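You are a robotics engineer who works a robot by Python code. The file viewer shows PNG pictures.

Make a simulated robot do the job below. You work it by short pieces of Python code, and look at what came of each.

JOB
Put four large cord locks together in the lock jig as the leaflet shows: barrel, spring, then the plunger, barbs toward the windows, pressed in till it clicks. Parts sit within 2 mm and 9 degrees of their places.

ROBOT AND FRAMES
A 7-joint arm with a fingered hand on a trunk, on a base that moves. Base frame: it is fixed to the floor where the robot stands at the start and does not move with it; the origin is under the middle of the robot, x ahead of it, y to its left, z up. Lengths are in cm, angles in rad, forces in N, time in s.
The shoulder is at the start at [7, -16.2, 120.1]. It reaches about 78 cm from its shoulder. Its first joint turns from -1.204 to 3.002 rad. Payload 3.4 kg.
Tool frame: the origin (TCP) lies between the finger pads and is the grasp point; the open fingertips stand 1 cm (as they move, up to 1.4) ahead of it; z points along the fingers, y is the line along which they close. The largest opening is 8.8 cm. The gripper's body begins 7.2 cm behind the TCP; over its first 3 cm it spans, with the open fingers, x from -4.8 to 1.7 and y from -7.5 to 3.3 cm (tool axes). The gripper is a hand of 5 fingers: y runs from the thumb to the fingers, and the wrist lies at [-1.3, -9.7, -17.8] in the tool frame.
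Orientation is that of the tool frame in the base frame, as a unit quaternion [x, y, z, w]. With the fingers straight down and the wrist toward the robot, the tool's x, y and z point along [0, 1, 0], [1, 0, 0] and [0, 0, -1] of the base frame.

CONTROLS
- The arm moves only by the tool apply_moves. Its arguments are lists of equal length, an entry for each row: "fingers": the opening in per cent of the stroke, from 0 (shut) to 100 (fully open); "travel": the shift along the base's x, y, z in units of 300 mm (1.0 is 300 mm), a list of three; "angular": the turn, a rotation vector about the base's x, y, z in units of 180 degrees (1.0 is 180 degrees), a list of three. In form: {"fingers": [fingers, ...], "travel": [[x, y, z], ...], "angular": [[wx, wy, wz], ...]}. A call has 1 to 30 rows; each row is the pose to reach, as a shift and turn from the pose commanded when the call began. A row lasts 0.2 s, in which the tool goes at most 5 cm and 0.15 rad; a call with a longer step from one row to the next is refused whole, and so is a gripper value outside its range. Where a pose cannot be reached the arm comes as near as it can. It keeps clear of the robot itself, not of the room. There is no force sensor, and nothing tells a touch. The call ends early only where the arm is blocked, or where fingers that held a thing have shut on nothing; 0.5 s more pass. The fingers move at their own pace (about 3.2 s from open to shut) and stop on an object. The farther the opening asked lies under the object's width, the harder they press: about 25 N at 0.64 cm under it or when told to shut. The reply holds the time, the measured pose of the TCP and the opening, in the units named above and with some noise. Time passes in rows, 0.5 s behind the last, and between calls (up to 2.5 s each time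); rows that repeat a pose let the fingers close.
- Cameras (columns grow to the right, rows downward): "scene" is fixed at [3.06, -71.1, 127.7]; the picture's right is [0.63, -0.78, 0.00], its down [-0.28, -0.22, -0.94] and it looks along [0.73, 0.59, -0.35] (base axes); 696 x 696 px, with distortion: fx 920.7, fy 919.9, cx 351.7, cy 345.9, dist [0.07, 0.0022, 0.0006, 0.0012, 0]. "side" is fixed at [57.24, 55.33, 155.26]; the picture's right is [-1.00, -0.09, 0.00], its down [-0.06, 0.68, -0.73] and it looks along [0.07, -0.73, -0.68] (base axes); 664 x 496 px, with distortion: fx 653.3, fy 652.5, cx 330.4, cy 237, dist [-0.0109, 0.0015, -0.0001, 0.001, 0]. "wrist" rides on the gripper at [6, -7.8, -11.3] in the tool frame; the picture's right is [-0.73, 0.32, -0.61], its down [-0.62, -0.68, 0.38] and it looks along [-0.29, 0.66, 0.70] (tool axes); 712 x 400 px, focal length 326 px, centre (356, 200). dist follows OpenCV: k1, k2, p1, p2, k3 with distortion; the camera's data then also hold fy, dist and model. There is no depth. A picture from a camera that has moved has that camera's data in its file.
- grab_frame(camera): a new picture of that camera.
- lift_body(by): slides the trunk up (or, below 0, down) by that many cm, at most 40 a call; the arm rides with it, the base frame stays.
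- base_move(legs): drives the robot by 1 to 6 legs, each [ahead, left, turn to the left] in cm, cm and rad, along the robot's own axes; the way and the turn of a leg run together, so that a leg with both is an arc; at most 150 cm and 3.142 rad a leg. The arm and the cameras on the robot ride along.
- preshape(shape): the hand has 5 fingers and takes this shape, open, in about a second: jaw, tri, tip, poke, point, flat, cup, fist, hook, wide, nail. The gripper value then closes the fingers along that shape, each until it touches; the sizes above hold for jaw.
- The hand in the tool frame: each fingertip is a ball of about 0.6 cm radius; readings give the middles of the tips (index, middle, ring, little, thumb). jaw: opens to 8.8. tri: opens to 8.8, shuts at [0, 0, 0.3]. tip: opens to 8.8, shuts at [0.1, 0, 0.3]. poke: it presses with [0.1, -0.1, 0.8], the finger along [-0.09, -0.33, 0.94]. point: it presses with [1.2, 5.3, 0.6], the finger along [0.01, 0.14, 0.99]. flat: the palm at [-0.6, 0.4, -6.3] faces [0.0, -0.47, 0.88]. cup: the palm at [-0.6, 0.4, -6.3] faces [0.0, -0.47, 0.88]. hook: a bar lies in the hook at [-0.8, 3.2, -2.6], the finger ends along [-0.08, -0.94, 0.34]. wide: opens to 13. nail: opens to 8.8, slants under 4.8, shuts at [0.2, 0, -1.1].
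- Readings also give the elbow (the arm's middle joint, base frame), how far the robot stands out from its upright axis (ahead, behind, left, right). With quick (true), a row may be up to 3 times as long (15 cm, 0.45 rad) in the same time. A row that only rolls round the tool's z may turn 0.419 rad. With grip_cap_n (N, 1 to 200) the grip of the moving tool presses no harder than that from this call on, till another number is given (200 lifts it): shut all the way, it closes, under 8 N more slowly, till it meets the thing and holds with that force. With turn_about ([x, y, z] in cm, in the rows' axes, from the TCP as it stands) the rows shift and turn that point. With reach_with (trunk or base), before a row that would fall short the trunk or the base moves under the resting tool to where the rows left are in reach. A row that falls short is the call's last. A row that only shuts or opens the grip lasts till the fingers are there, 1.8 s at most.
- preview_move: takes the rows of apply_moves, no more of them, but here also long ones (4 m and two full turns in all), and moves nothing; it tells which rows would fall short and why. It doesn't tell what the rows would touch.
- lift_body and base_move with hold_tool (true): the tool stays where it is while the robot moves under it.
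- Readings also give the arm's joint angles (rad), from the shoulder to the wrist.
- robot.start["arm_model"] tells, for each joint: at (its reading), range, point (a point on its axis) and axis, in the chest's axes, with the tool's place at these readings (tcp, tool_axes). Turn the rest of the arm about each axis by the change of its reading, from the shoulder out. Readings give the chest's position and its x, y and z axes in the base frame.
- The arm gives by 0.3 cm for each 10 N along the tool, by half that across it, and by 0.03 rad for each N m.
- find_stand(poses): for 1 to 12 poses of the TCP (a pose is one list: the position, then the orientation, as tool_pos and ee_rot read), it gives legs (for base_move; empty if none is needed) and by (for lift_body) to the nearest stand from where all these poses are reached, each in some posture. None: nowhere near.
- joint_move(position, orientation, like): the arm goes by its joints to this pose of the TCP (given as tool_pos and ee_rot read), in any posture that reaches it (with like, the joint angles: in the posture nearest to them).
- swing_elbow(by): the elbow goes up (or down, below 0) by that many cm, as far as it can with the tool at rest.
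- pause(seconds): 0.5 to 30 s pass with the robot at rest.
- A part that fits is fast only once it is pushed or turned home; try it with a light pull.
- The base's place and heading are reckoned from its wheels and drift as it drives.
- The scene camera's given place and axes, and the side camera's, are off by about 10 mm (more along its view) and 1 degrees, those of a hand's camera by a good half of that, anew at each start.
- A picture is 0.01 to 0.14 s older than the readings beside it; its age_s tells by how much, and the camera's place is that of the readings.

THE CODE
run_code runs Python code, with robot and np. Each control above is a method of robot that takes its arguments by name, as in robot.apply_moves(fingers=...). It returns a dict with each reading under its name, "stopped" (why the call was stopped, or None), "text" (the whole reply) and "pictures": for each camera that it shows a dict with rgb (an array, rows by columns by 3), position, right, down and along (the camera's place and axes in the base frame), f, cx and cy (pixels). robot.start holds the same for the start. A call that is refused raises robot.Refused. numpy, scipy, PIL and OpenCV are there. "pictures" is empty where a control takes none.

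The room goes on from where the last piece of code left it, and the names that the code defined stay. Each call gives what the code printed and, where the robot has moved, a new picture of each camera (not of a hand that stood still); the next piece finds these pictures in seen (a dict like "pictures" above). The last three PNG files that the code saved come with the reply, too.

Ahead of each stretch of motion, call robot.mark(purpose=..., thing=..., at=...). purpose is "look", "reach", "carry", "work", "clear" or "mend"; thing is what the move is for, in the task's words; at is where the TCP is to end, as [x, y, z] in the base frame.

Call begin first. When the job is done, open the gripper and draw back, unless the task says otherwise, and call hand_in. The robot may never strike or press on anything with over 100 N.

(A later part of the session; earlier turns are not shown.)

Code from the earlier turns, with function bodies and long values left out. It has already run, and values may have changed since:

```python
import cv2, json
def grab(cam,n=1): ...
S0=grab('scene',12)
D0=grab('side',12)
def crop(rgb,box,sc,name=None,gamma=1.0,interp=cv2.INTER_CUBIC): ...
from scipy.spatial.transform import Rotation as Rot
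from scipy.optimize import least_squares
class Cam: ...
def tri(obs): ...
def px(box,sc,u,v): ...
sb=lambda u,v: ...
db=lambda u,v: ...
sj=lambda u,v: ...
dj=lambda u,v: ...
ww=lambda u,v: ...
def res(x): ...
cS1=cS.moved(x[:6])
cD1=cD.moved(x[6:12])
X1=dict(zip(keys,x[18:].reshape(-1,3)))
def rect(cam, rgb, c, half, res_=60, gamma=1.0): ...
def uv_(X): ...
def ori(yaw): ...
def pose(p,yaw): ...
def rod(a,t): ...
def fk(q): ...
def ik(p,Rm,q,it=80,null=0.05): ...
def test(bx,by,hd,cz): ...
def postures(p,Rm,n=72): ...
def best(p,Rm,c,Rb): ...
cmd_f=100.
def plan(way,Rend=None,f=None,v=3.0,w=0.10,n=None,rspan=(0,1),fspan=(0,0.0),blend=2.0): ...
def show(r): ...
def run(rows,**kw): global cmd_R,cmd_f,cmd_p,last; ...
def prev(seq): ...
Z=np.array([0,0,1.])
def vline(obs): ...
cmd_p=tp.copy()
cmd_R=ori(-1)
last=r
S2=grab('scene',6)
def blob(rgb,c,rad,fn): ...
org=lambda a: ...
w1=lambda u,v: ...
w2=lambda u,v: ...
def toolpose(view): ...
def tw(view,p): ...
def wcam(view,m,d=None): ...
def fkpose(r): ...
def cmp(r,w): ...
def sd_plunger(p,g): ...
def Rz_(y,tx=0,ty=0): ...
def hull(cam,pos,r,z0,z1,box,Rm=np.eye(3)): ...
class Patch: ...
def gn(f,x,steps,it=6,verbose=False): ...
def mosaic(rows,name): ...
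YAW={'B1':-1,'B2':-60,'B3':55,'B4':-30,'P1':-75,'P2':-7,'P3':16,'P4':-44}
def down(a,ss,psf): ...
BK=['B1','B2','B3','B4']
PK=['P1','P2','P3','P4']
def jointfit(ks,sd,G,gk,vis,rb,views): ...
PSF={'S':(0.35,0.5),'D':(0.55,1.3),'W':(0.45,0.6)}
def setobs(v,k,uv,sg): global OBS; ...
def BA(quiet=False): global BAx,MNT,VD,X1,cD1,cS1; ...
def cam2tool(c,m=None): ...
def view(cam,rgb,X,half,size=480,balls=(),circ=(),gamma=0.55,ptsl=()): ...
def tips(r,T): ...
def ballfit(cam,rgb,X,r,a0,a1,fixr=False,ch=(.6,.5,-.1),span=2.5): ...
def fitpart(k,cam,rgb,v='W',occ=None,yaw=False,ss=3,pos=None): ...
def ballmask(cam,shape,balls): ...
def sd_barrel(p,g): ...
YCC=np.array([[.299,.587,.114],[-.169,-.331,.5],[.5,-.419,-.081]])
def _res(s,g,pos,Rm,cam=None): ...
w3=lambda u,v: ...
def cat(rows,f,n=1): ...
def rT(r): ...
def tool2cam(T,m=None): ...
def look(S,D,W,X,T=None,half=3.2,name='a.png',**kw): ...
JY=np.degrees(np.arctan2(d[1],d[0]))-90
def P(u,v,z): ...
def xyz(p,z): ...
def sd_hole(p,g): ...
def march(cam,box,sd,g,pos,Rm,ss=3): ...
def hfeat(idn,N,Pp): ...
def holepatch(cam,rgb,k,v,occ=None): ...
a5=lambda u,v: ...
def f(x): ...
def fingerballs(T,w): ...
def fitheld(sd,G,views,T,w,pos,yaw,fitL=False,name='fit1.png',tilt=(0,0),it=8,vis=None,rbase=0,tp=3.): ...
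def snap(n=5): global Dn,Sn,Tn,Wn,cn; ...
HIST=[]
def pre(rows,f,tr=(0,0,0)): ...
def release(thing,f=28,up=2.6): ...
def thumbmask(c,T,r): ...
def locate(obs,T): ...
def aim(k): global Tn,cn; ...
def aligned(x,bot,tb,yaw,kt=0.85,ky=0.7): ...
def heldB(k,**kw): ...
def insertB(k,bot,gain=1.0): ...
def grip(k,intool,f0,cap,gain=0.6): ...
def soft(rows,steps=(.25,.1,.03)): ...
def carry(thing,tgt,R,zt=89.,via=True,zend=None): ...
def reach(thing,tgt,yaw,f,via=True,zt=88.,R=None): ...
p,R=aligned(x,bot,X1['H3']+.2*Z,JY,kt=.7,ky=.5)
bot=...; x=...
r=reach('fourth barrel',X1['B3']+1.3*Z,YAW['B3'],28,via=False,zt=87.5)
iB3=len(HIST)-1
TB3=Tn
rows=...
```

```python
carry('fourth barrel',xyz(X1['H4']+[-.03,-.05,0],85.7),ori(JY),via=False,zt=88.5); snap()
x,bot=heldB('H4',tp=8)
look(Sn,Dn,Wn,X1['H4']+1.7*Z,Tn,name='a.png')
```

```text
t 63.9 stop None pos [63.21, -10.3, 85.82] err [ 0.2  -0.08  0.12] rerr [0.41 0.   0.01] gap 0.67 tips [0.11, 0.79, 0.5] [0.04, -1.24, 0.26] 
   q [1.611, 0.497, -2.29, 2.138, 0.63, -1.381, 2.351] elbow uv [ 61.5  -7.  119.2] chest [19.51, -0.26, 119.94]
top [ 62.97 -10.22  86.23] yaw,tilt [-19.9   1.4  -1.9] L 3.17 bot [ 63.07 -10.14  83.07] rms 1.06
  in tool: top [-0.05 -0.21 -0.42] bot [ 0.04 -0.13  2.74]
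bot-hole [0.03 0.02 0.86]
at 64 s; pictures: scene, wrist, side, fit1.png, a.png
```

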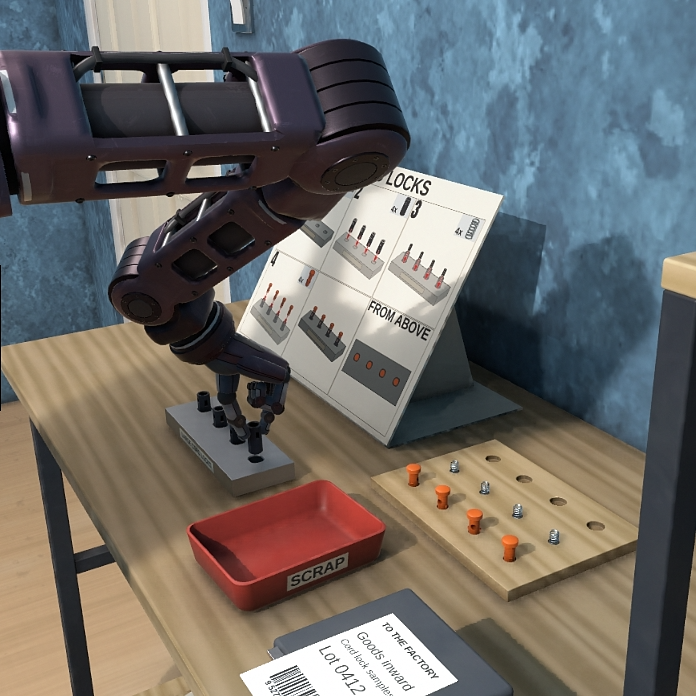

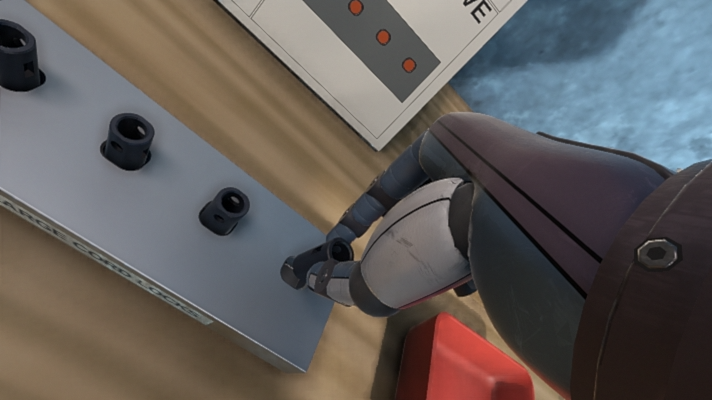

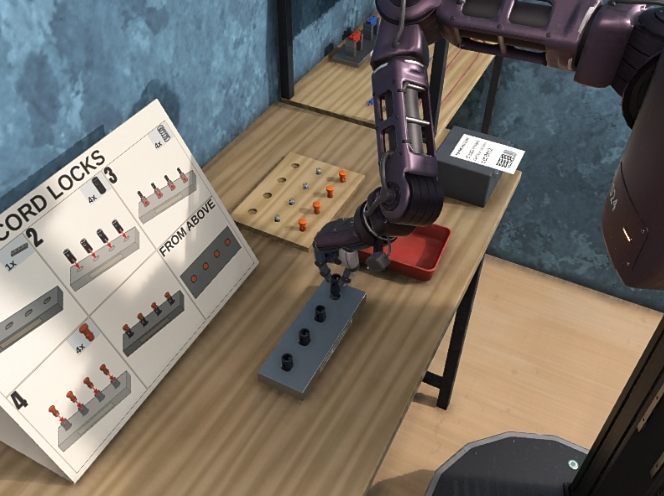

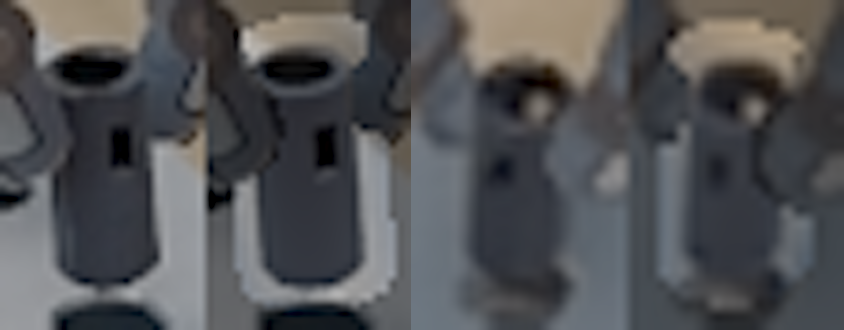

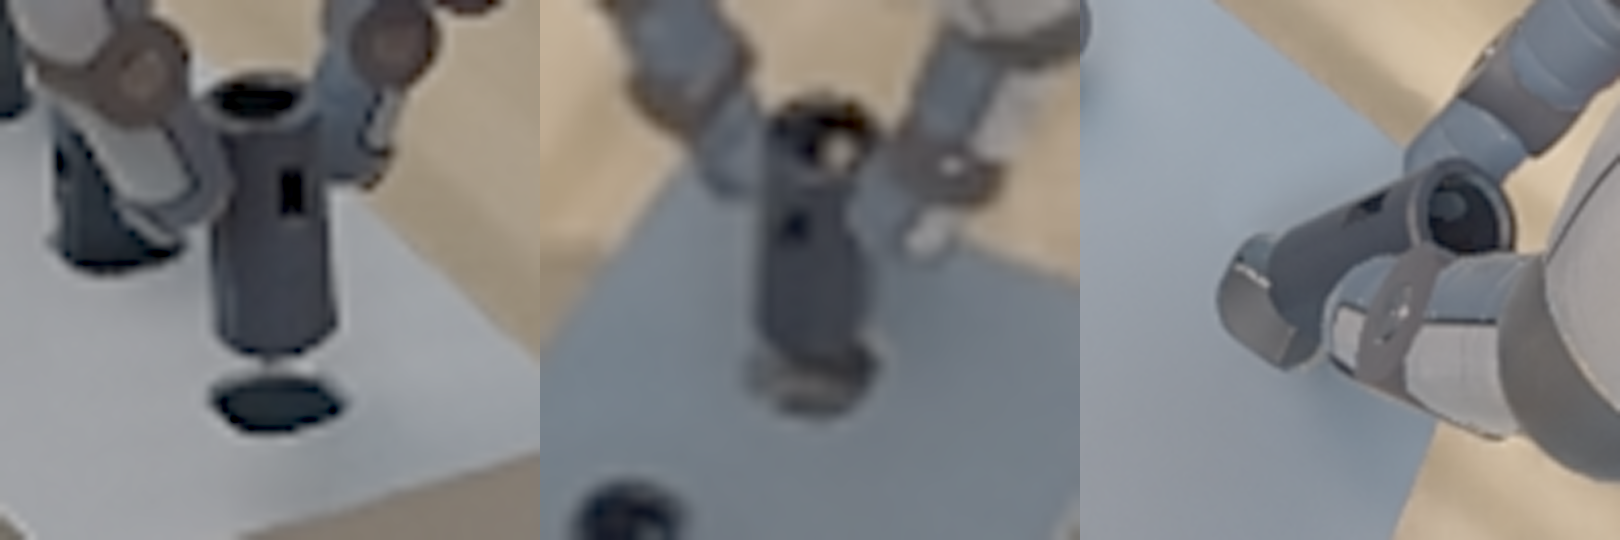

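```python
p,R=aligned(x,bot,X1['H4']+.25*Z,JY,kt=.7,ky=.5)
run(plan([p],R,v=.35)); snap(4); x,bot=heldB('H4')
if np.linalg.norm((bot-X1['H4'])[:2])<.22: x,bot=insertB('H4',bot,.7)
```

```text
t 64.7 stop None pos [62.99, -10.11, 85.09] err [-0.04  0.08  0.01] rerr [ 0.03 -0.14  0.05] gap 0.67 tips [0.11, 0.79, 0.5] [0.04, -1.24, 0.26] 
   q [1.593, 0.471, -2.285, 2.103, 0.667, -1.391, 2.34] elbow uv [ 61.6  -6.1 118.6] chest [19.52, -0.25, 119.94]
top [ 62.97 -10.15  85.48] yaw,tilt [-20.1  -1.3  -0. ] L 3.17 bot [ 62.97 -10.22  82.32] rms 1.04
  in tool: top [-0.05 -0.07 -0.42] bot [-0.04  0.    2.74]
bot-hole [-0.06 -0.05  0.11]
t 66.2 stop None pos [63.08, -10.17, 83.87] err [ 0.   -0.01  0.04] rerr [ 0.03 -0.14  0.05] gap 0.67 tips [0.04, 0.92, 0.38] [0.04, -1.24, 0.26] 
   q [1.56, 0.466, -2.29, 2.079, 0.639, -1.384, 2.347] elbow uv [ 61.6  -5.8 117.7] chest [19.52, -0.25, 119.94]
top [ 62.94 -10.18  84.31] yaw,tilt [-20.   -0.7   0.3] L 3.17 bot [ 62.93 -10.22  81.14] rms 1.06
  in tool: top [-0.05 -0.12 -0.44] bot [-0.02 -0.08  2.72]
bot-hole [-0.11 -0.06 -1.06]
at 66 s; pictures: scene, wrist, side, fit1.png, a.png
```

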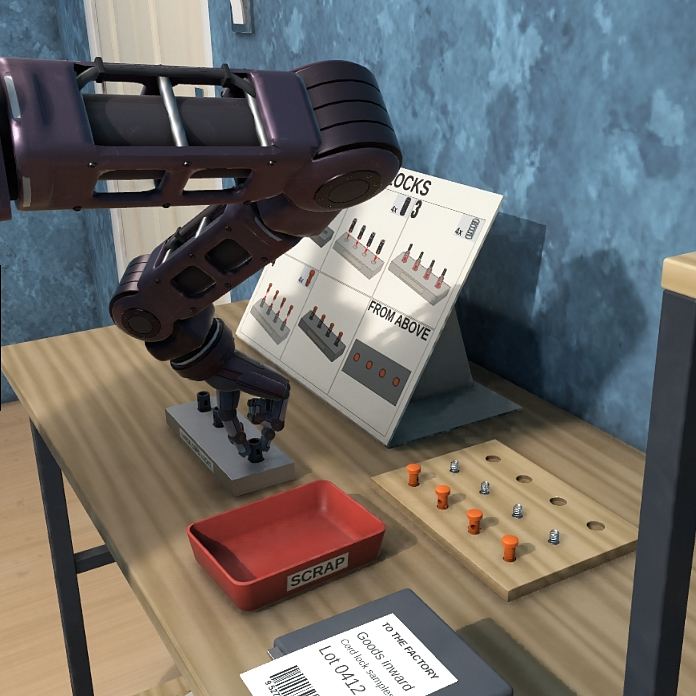

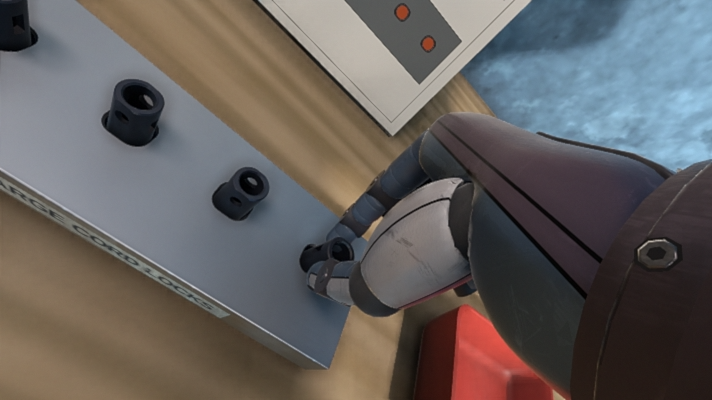

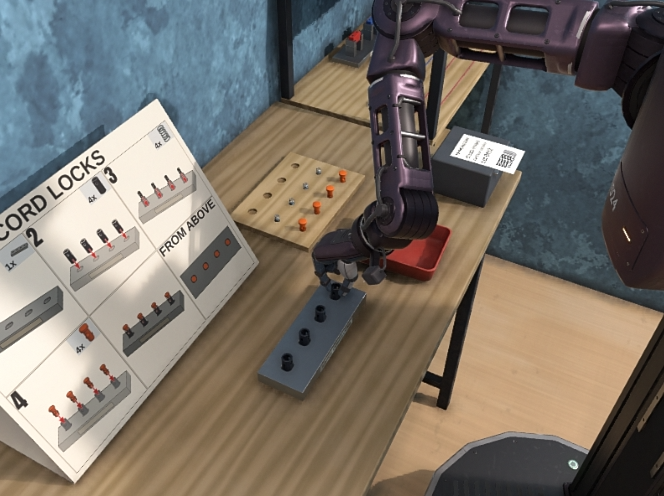

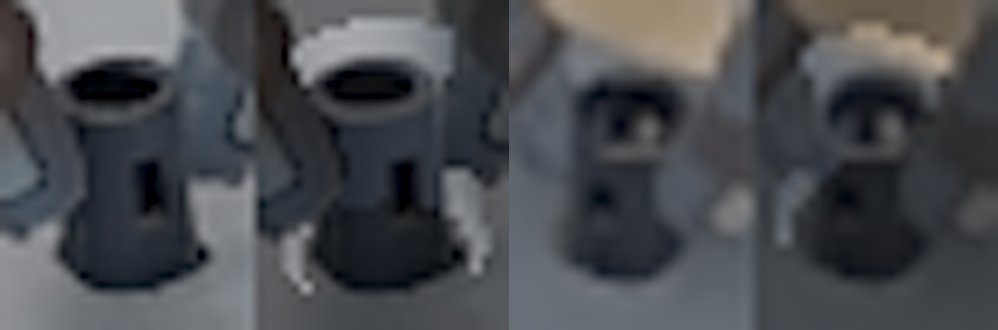

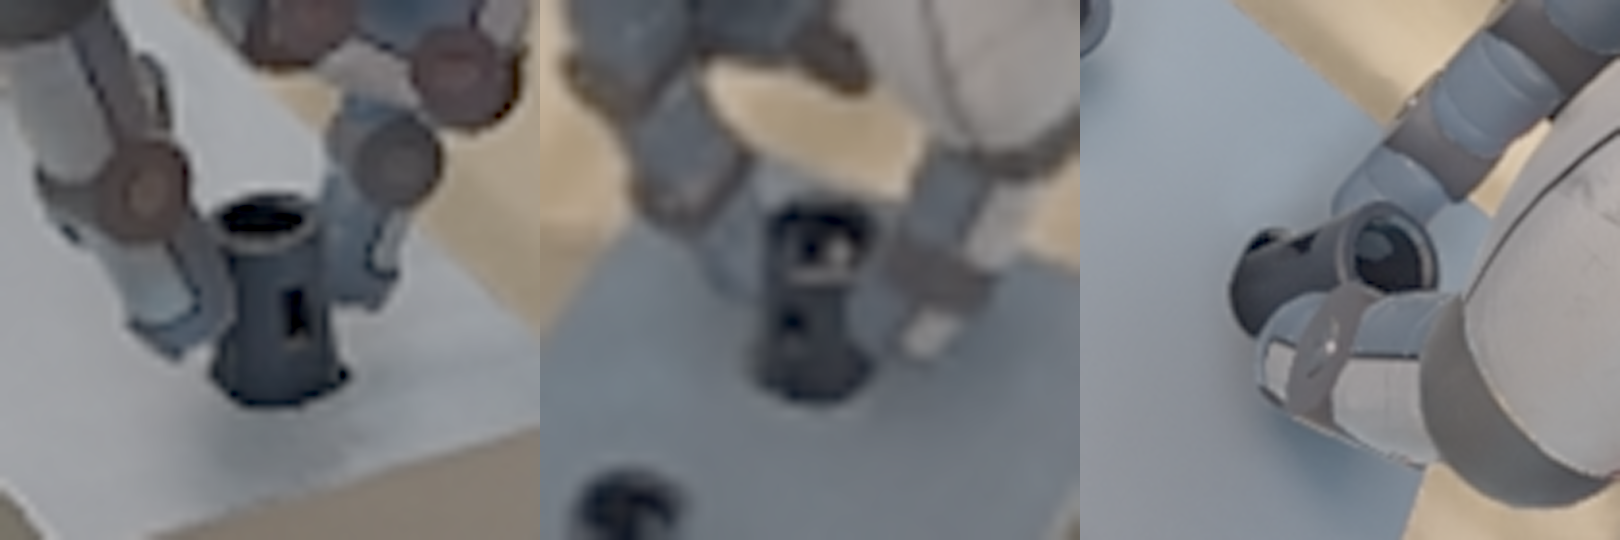

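```python
for k in PK:
    a=fitpart(k,cS1,Sn['rgb'],'S',ss=4)[0]; b=fitpart(k,cD1,Dn['rgb'],'D',ss=4)[0]; X,e=tri([(cS1,a),(cD1,b)]); print(k,(X-X1[k]).round(2),e)
def gray(im): return (np.asarray(im['rgb'],np.float32)@YCC[0]).astype(np.float32)
def anag(a,b,box,sc): return crop(np.stack([gray(a),gray(b),gray(b)],-1),box,sc,None,.8)
mosaic([[anag(S0,Sn,(360,425,645,605),4),anag(D0,Dn,(225,140,375,405),2.72)]],'a.png')
rows=[]
for i in (iB3,iB3+1):
    h=HIST[i]; c=tool2cam(TB3 if i==iB3 else h[3])
    rows.append([view(c,h[2]['rgb'],xyz((X1['B%d'%j]+X1['P%d'%j])/2,81.8),1.3,330,gamma=.9) for j in (1,2,3,4)])
rows.append([view(cS1,Sn['rgb'],xyz((X1['B%d'%j]+X1['P%d'%j])/2,81.8),1.3,330,gamma=.9,circ=[(xyz((X1['B%d'%j]+X1['P%d'%j])/2,z),.45) for z in (81.25,82.3)]) for j in (1,2,3,4)])
mosaic(rows,'b.png')
```

```text
P1 [-0.02 -0.03  0.01] [array([ 0.1, -0.1]), array([0.1, 0.1])]
P2 [-0.02 -0.04  0.02] [array([ 0.1, -0.1]), array([0.1, 0.1])]
P3 [-0.01 -0.02 -0.01] [array([ 0.1, -0. ]), array([0., 0.])]
P4 [-0.01  0.   -0.03] [array([ 0., -0.]), array([0., 0.])]
at 66 s; pictures: a.png, b.png
```

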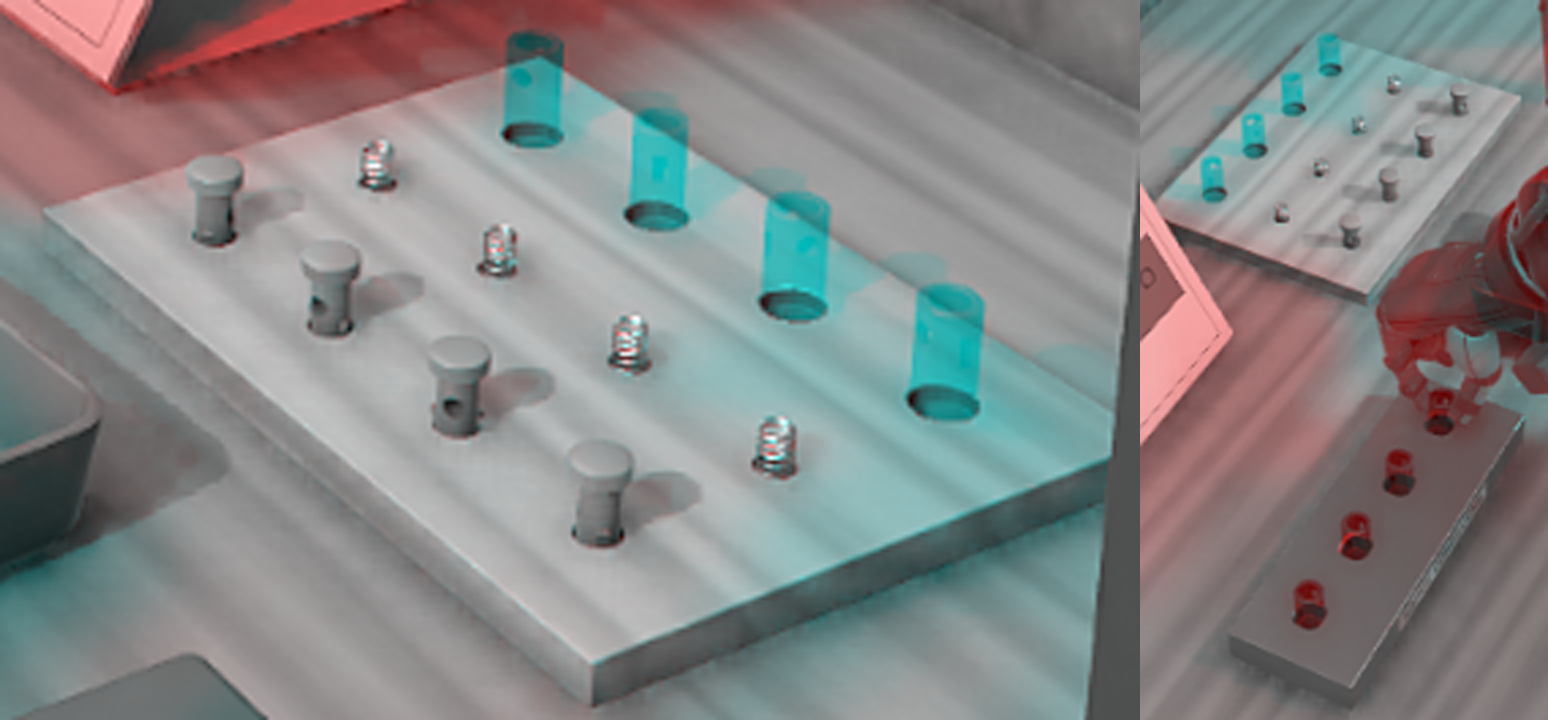

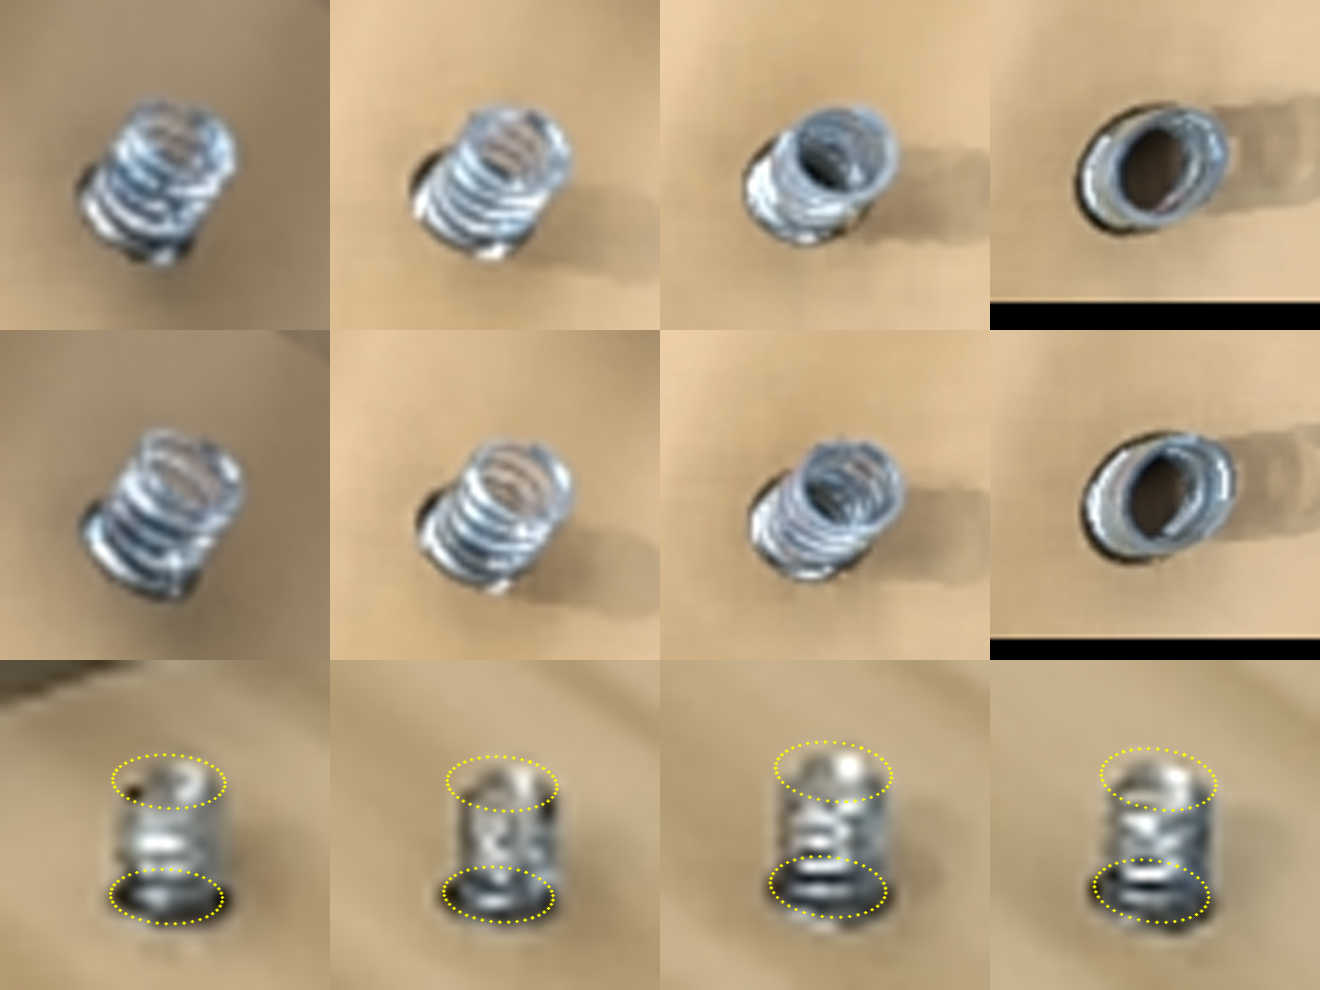

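```python
SG=dict(R=0.40,Ri=0.29,L=1.5)
def sd_spring(p,g):
    r=np.hypot(p[:,0],p[:,1]); z=p[:,2]
    return np.stack([r-g['R'],z,-z-g['L'],g['Ri']-r])
def sfeat(idn,N,Pp): m=idn==0; return [m,m*N[...,0]*.3,m*N[...,1]*.3,m*Pp[...,2]*.3,idn==1,idn==3,(idn==3)*Pp[...,2]]
SK=['S1','S2','S3','S4']
for j in range(4): X1[SK[j]]=xyz((X1[BK[j]]+X1[PK[j]])/2,82.2)
def spatch(c,rgb,pos,v,occ=None,vis=1.0,g=None):
    pa=Patch(c,rgb,sd_spring,SG,pos,vis,rbase=0,occ=occ,ss=3,sig=PSF[v]); pa.feat=sfeat
    pa.m&=hull(c,pos,.75,.25,-vis,pa.box); pa.m&=~(hull(c,pos,.62,-vis+.05,-vis-.3,pa.box)&~hull(c,pos,.33,0,-vis+.2,pa.box)); return pa
h=HIST[iB3]; cA=tool2cam(TB3); ob=[(X1[k],fitpart(k,cA,h[2]['rgb'])[0]) for k in ['P1','P2','P3']]+[(X1['B3'],fitpart('B3',cA,h[2]['rgb'],occ=thumbmask(cA,TB3,h[5]))[0])]
def pnp(obs,T,sp=.06,sr=.002):
    def TT(x): return (T[0]+x[:3],Rot.from_rotvec(x[3:]).as_matrix()@T[1])
    def f(x): c=tool2cam(TT(x)); return np.concatenate([(c.proj(X)-uv)/.3 for X,uv in obs]+[x[:3]/sp,x[3:]/sr])
    o=least_squares(f,np.zeros(6),x_scale=[.05]*3+[.002]*3); print('pnp',o.x.round(3),(o.fun[:-6]*.3).round(1)); return TT(o.x)
TA=pnp(ob,TB3); cA=tool2cam(TA)
h2=HIST[iB3+1]; cB=tool2cam(h2[3]); TB=pnp([(X1[k],fitpart(k,cB,h2[2]['rgb'])[0]) for k in ['P1','P2','P3']],h2[3]); cB=tool2cam(TB)
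vw=[('W',cA,h[2]),('W',cB,h2[2]),('S',cS1,Sn),('S',cS1,S2),('D',cD1,Dn)]; pics=[]
for k in SK:
    ps=[spatch(c,im['rgb'],X1[k],v) for v,c,im in vw]
    x,s,e=gn(lambda x:np.concatenate([pa.res(dict(SG,R=x[3],L=1.0),x[:3],np.eye(3)) for pa in ps]),np.r_[X1[k],.4],[.03]*4,it=8); print(k,x.round(2),(x[:3]-X1[k]).round(2),e); X1[k]=x[:3]; pics.append([pa.pic(180,.9) for pa in ps])
mosaic(pics,'a.png')
```

```text
pnp [ 0.003 -0.012  0.004 -0.    -0.    -0.001] [ 0.2  0.1  0.1 -0.1 -0.2  0.1 -0.  -0.2]
pnp [-0.048 -0.002  0.024  0.001  0.     0.   ] [ 0.  -0.1 -0.   0.  -0.   0. ]
S1 [ 74.58 -27.18  82.24   0.39] [-0.01 -0.03  0.04] 2.256011019042076
S2 [ 72.76 -31.87  82.21   0.37] [ 0.01 -0.06  0.01] 2.137127228898829
S3 [ 70.9  -36.46  82.21   0.35] [-0.01 -0.01  0.01] 2.37208778528546
S4 [ 69.06 -41.1   82.18   0.36] [-0.01  0.   -0.02] 2.6300951982847454
at 66 s; pictures: a.png
```

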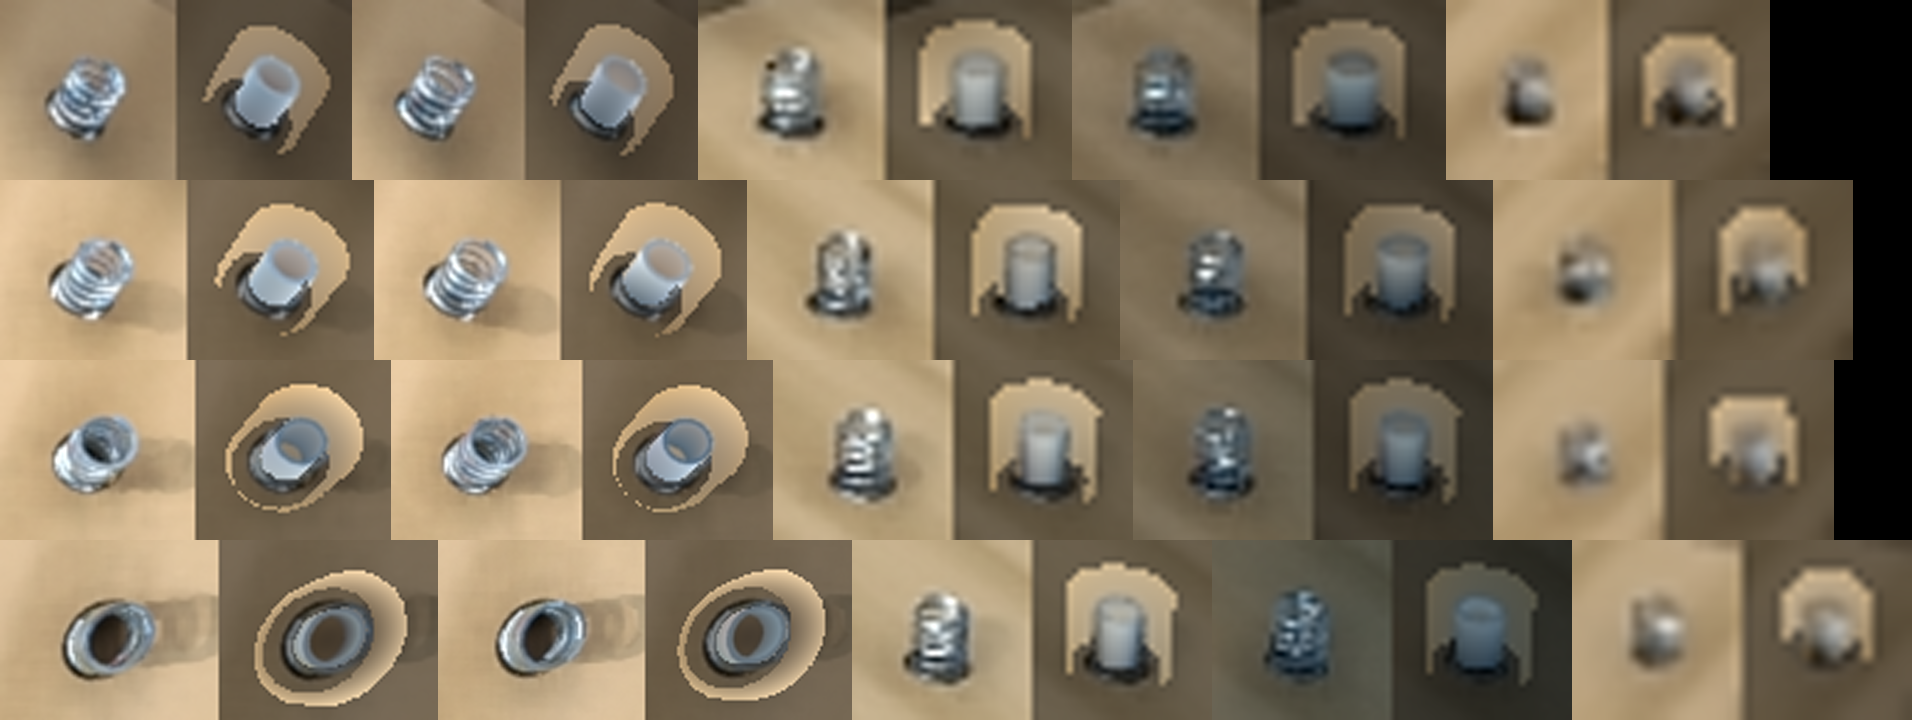

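```python
SG['R']=0.385
for k in SK: X1[k][2]=82.21
release('fourth barrel')
r=reach('first spring',X1['S1']+0.9*Z,JY,23,via=False,zt=86.8)
if r:
    snap()
    look(Sn,Dn,Wn,X1['S1'],Tn,half=2.8,name='a.png',circ=[(X1['S1'],.39)],balls=list(zip(tips(last,Tn),[.55,.65])))
```

```text
t 68.1 stop None pos [62.93, -10.1, 86.42] err [-0.15  0.06 -0.01] rerr [ 0.13 -0.08  0.05] gap 2.34 tips [0.05, 1.94, 0.39] [-0.08, -1.91, 0.28] 
   q [1.653, 0.461, -2.309, 2.135, 0.703, -1.379, 2.363] elbow uv [ 61.3  -5.8 120.4] chest [19.5, -0.24, 119.97]
t 70.7 stop None pos [74.69, -27.4, 83.18] err [ 0.11 -0.22  0.07] rerr [ 0.03  0.16 -0.25] gap 1.97 tips [0.02, 1.59, 0.44] [0.05, -1.63, 0.33] 
   q [1.506, 0.843, -2.169, 1.606, 0.658, -0.852, 1.731] elbow uv [ 59.  -16.9 116.8] chest [19.52, -0.31, 119.99]
at 71 s; pictures: scene, wrist, side, a.png
```

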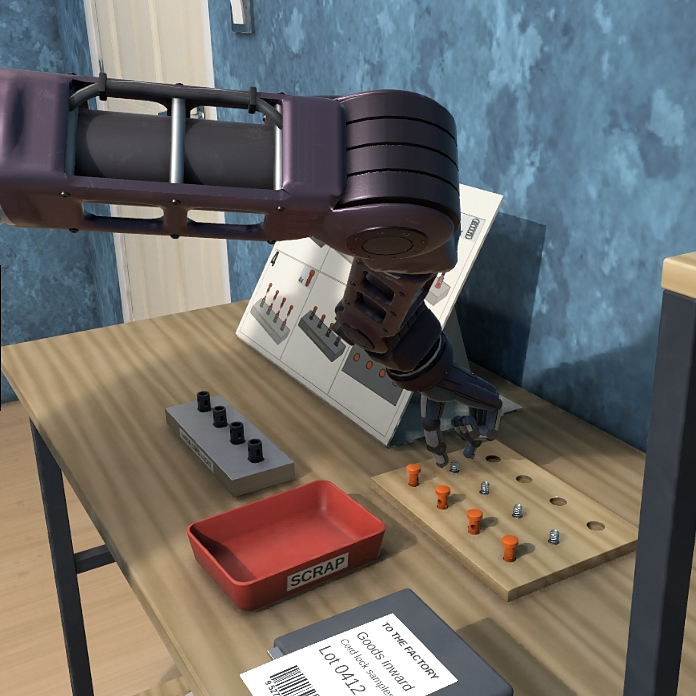

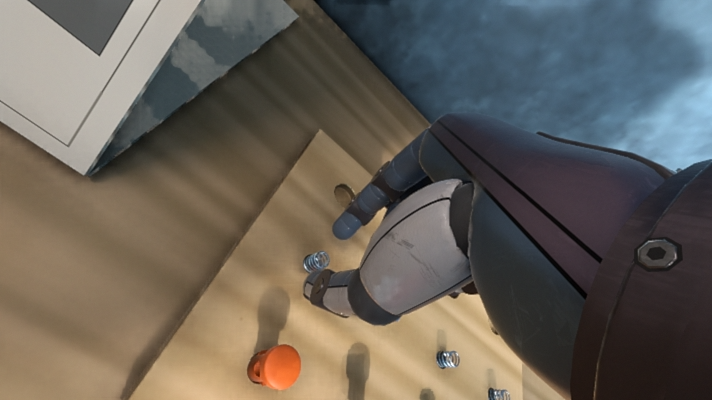

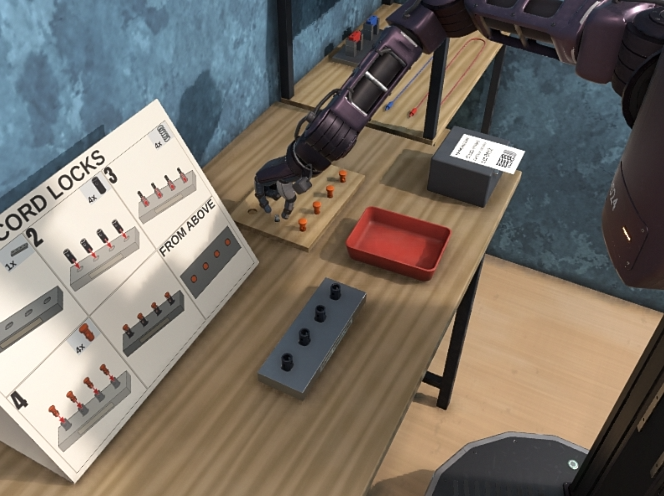

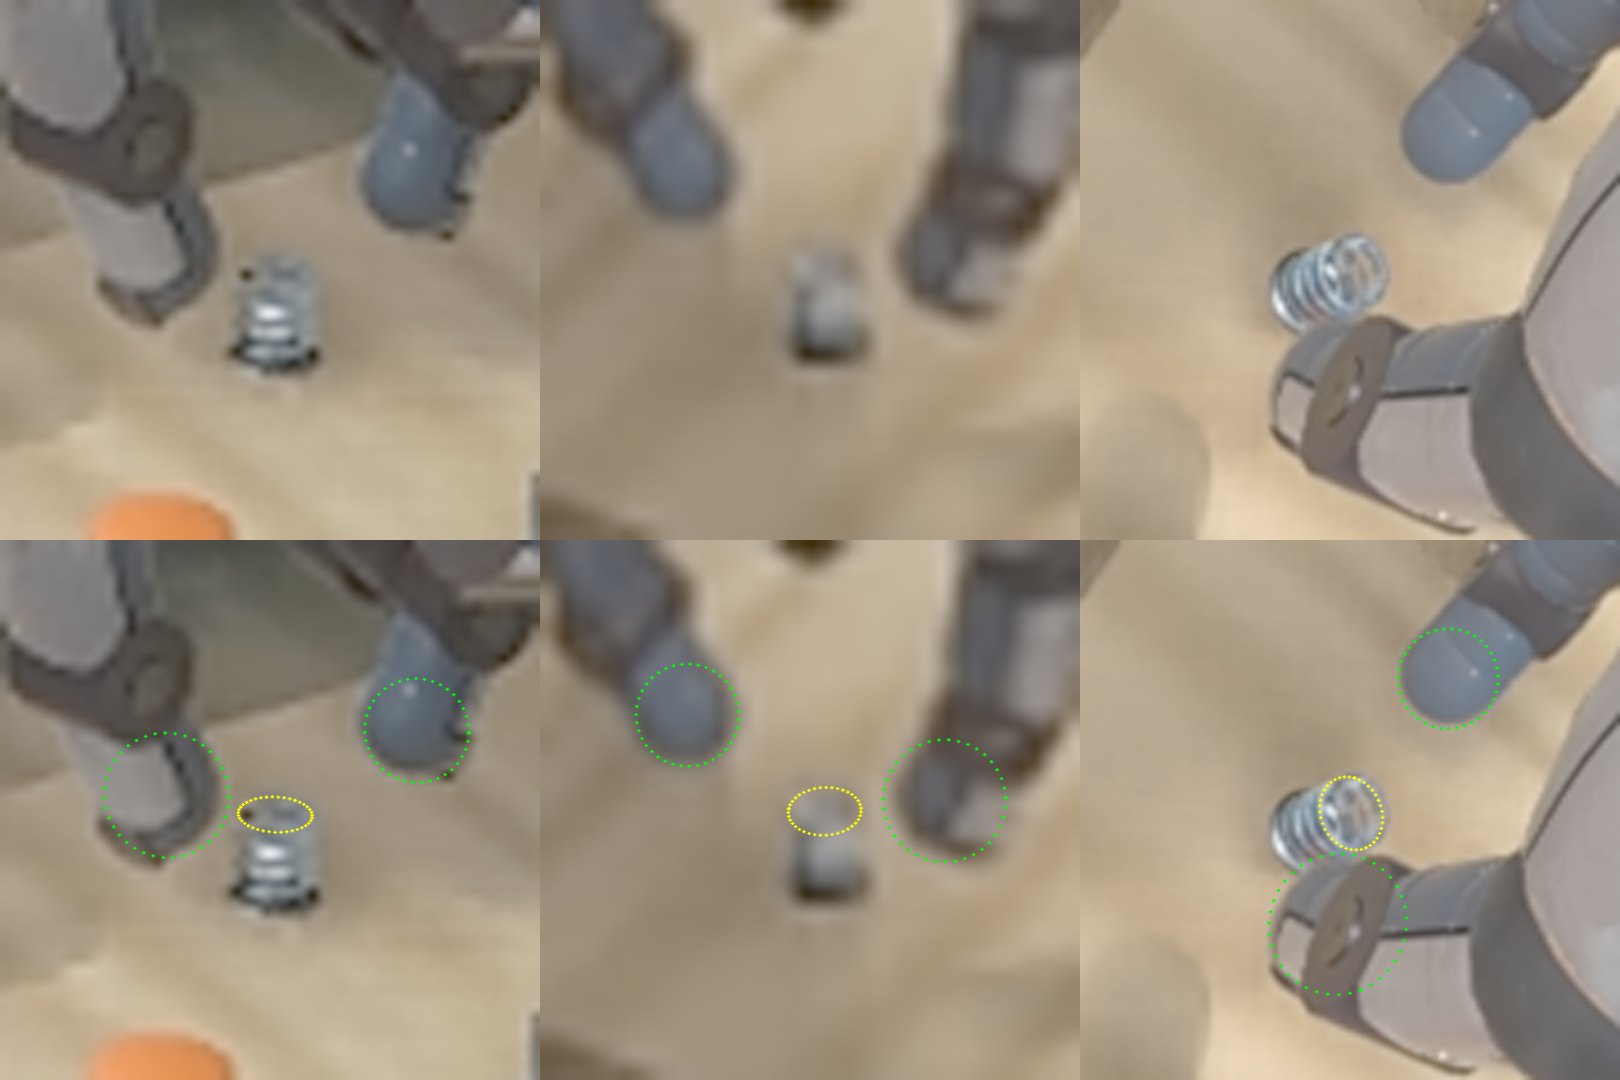

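```python
def fitspring(k,c,rgb,occ=None):
    pos=X1[k]
    for rep in range(2):
        pa=spatch(c,rgb,pos,'W',occ); x,s,e=gn(lambda x:pa.res(dict(SG,L=1.0),pos+c.R[:,:2]@x,np.eye(3)),[0,0],[.03,.03]); pos=pos+c.R[:,:2]@x
    return c.proj(pos),pa
def locate2(obs,use='SD'):
    global Tn,cn
    T=Tn; ti=np.array(last['fingertips'][0]); a=T[0]+T[1]@ti; bo=[]
    for v,c,im in [('S',cS1,Sn),('D',cD1,Dn),('W',cn,Wn)]:
        if v in use+'W':
            dv=c.proj(a)-c.proj(a+T[1]@[0,.55,-.83]); an=np.degrees(np.arctan2(dv[1],dv[0])); side=c.proj(a-T[1]@[0,.83,.55])-c.proj(a); sg=np.sign(dv[0]*side[1]-dv[1]*side[0])
            lo,hi=(an-80,an+80) if v=='W' else sorted([an+sg*95,an-sg*25])
            uv,rr,e=ballfit(c,im['rgb'],a,.54,lo,hi,fixr=True,span=2 if v!='D' else 1.5); bo.append((v,c,uv,max(.25,2*e)))
    def TT(x): return (T[0]+x[:3],Rot.from_rotvec(x[3:6]).as_matrix()@T[1])
    def f(x):
        t=TT(x); c=tool2cam(t); A=t[0]+t[1]@(ti+x[6:])
        return np.concatenate([(c.proj(X)-uv)/s for X,uv,s in obs]+[((c if v=='W' else cc).proj(A)-uv)/s for v,cc,uv,s in bo]+[x[:3]/.06,x[3:6]/.002,x[6:]/[.05,.08,.06]])
    o=least_squares(f,np.zeros(9),x_scale=[.05]*3+[.002]*3+[.05]*3,loss='soft_l1',f_scale=2); Tn=TT(o.x); cn=tool2cam(Tn)
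    print('tool',Tn[0].round(2),'d',o.x[:3].round(2),'index',(ti+o.x[6:]).round(2),'cmd-tool',(cmd_p-Tn[0]).round(2),'res',o.fun[:-9].round(1))
def visible(X,m=28):
    uv=cn.proj(X); return m<uv[0]<712-m and m<uv[1]<400-m and not HAND[int(uv[1]),int(uv[0])]
HAND=np.zeros((400,712),np.uint8); cv2.fillPoly(HAND,[np.array([(318,225),(370,150),(430,95),(712,110),(712,400),(520,400),(465,320),(380,350),(290,315),(283,275),(320,255)])],1)
LEFTP=list(PK)
def aimS(k):
    uv,pa=fitspring(k,cn,Wn['rgb'],thumbmask(cn,Tn,last))
    locate2([(X1[k],uv,.6)]+[(X1[p],fitpart(p,cn,Wn['rgb'])[0],.4) for p in LEFTP if visible(X1[p])])
    print(k,'in tool',(Tn[1].T@(X1[k]-Tn[0])).round(2))
aimS('S1')
tgt=xyz(X1['S1'],82.25)-cmd_R.apply([.05,-.02,0])+.6*(cmd_p-Tn[0])
run(plan([tgt],None,19,v=.45)); snap(); aimS('S1')
look(Sn,Dn,Wn,X1['S1'],Tn,half=2.4,name='a.png',circ=[(X1['S1'],.39)],balls=list(zip(tips(last,Tn),[.54,.56])),ptsl=[xyz(p,81.23) for p in tips(last,Tn)])
```

```text
tool [ 74.65 -27.28  83.23] d [-0.03  0.09  0.01] index [0.04 1.61 0.4 ] cmd-tool [-0.07  0.1  -0.12] res [ 0.1  1.3 -0.9 -0.2 -0.5  0.7 -0.3  0.8  0.5 -0.1]
S1 in tool [ 0.07 -0.1   1.02]
t 71.6 stop None pos [74.61, -27.13, 82.26] err [0.07 0.05 0.08] rerr [ 0.03  0.16 -0.15] gap 1.64 tips [0.06, 1.29, 0.26] [-0.03, -1.45, 0.15] 
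   q [1.48, 0.831, -2.164, 1.587, 0.639, -0.843, 1.745] elbow uv [ 59.2 -16.6 116.2] chest [19.56, -0.38, 119.99]
tool [ 74.66 -27.14  82.25] d [0.06 0.02 0.01] index [0.05 1.26 0.28] cmd-tool [-0.11 -0.03 -0.07] res [ 1.8  0.4 -1.  -0.3 -0.2  0.1  0.2  0.5  0.2 -0.2]
S1 in tool [-0.06 -0.05  0.04]
at 72 s; pictures: scene, wrist, side, a.png
```

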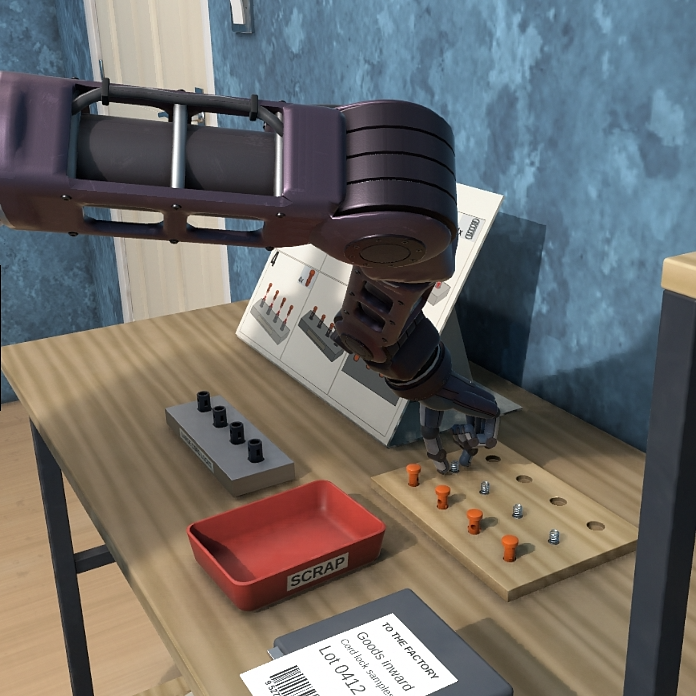

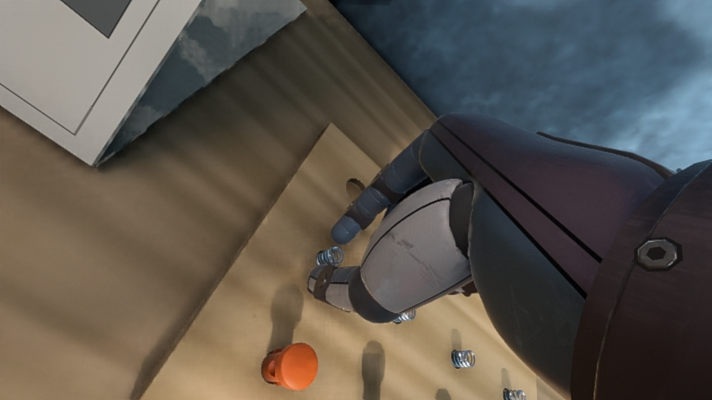

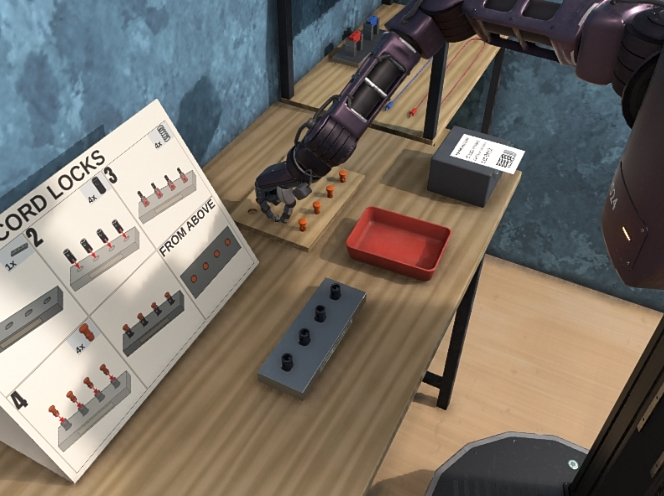

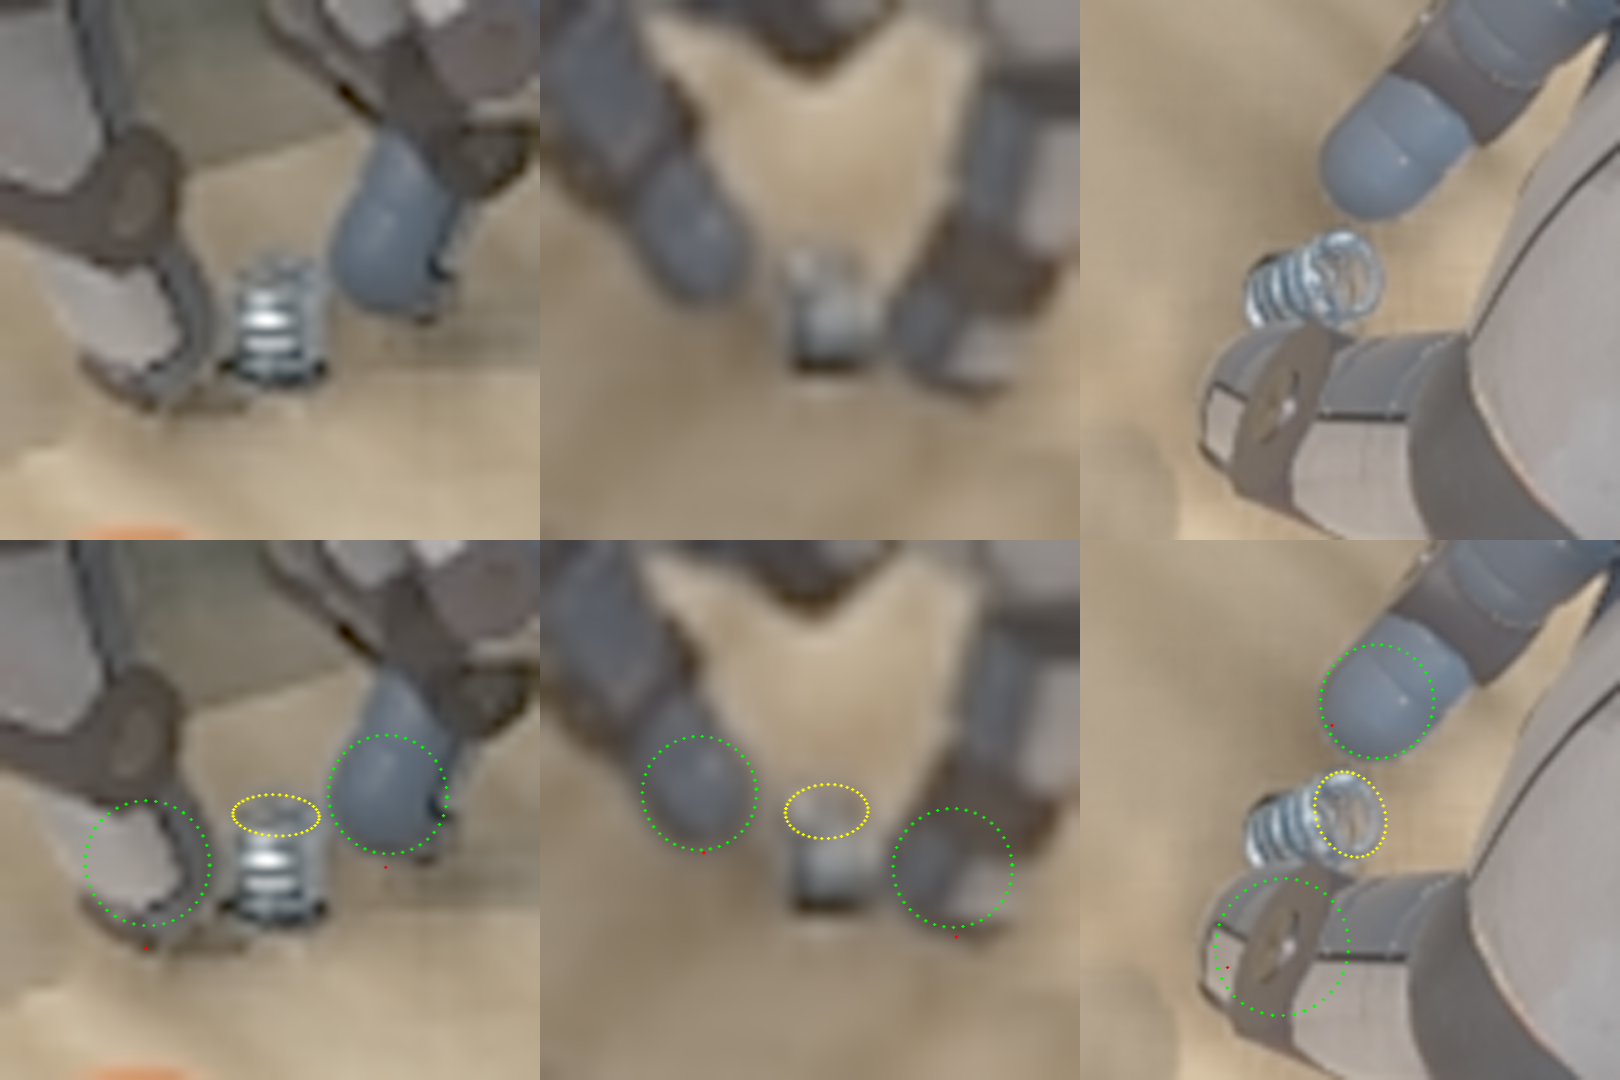

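```python
tgt=cmd_p+cmd_R.apply([-.08,0,.02])
run(cat(plan([tgt],None,15,n=1),0),grip_cap_n=5); snap(4)
look(Sn,Dn,Wn,X1['S1'],Tn,half=2.4,name='a.png')
```

```text
t 72.7 stop None pos [74.61, -27.23, 82.29] err [0.1  0.02 0.13] rerr [ 0.03  0.16 -0.25] gap 0.77 tips [0.12, 0.78, 0.26] [-0.04, -0.89, 0.27] 
   q [1.478, 0.834, -2.164, 1.587, 0.637, -0.841, 1.747] elbow uv [ 59.3 -16.7 116.3] chest [19.55, -0.38, 119.99]
at 73 s; pictures: scene, wrist, side, a.png
```

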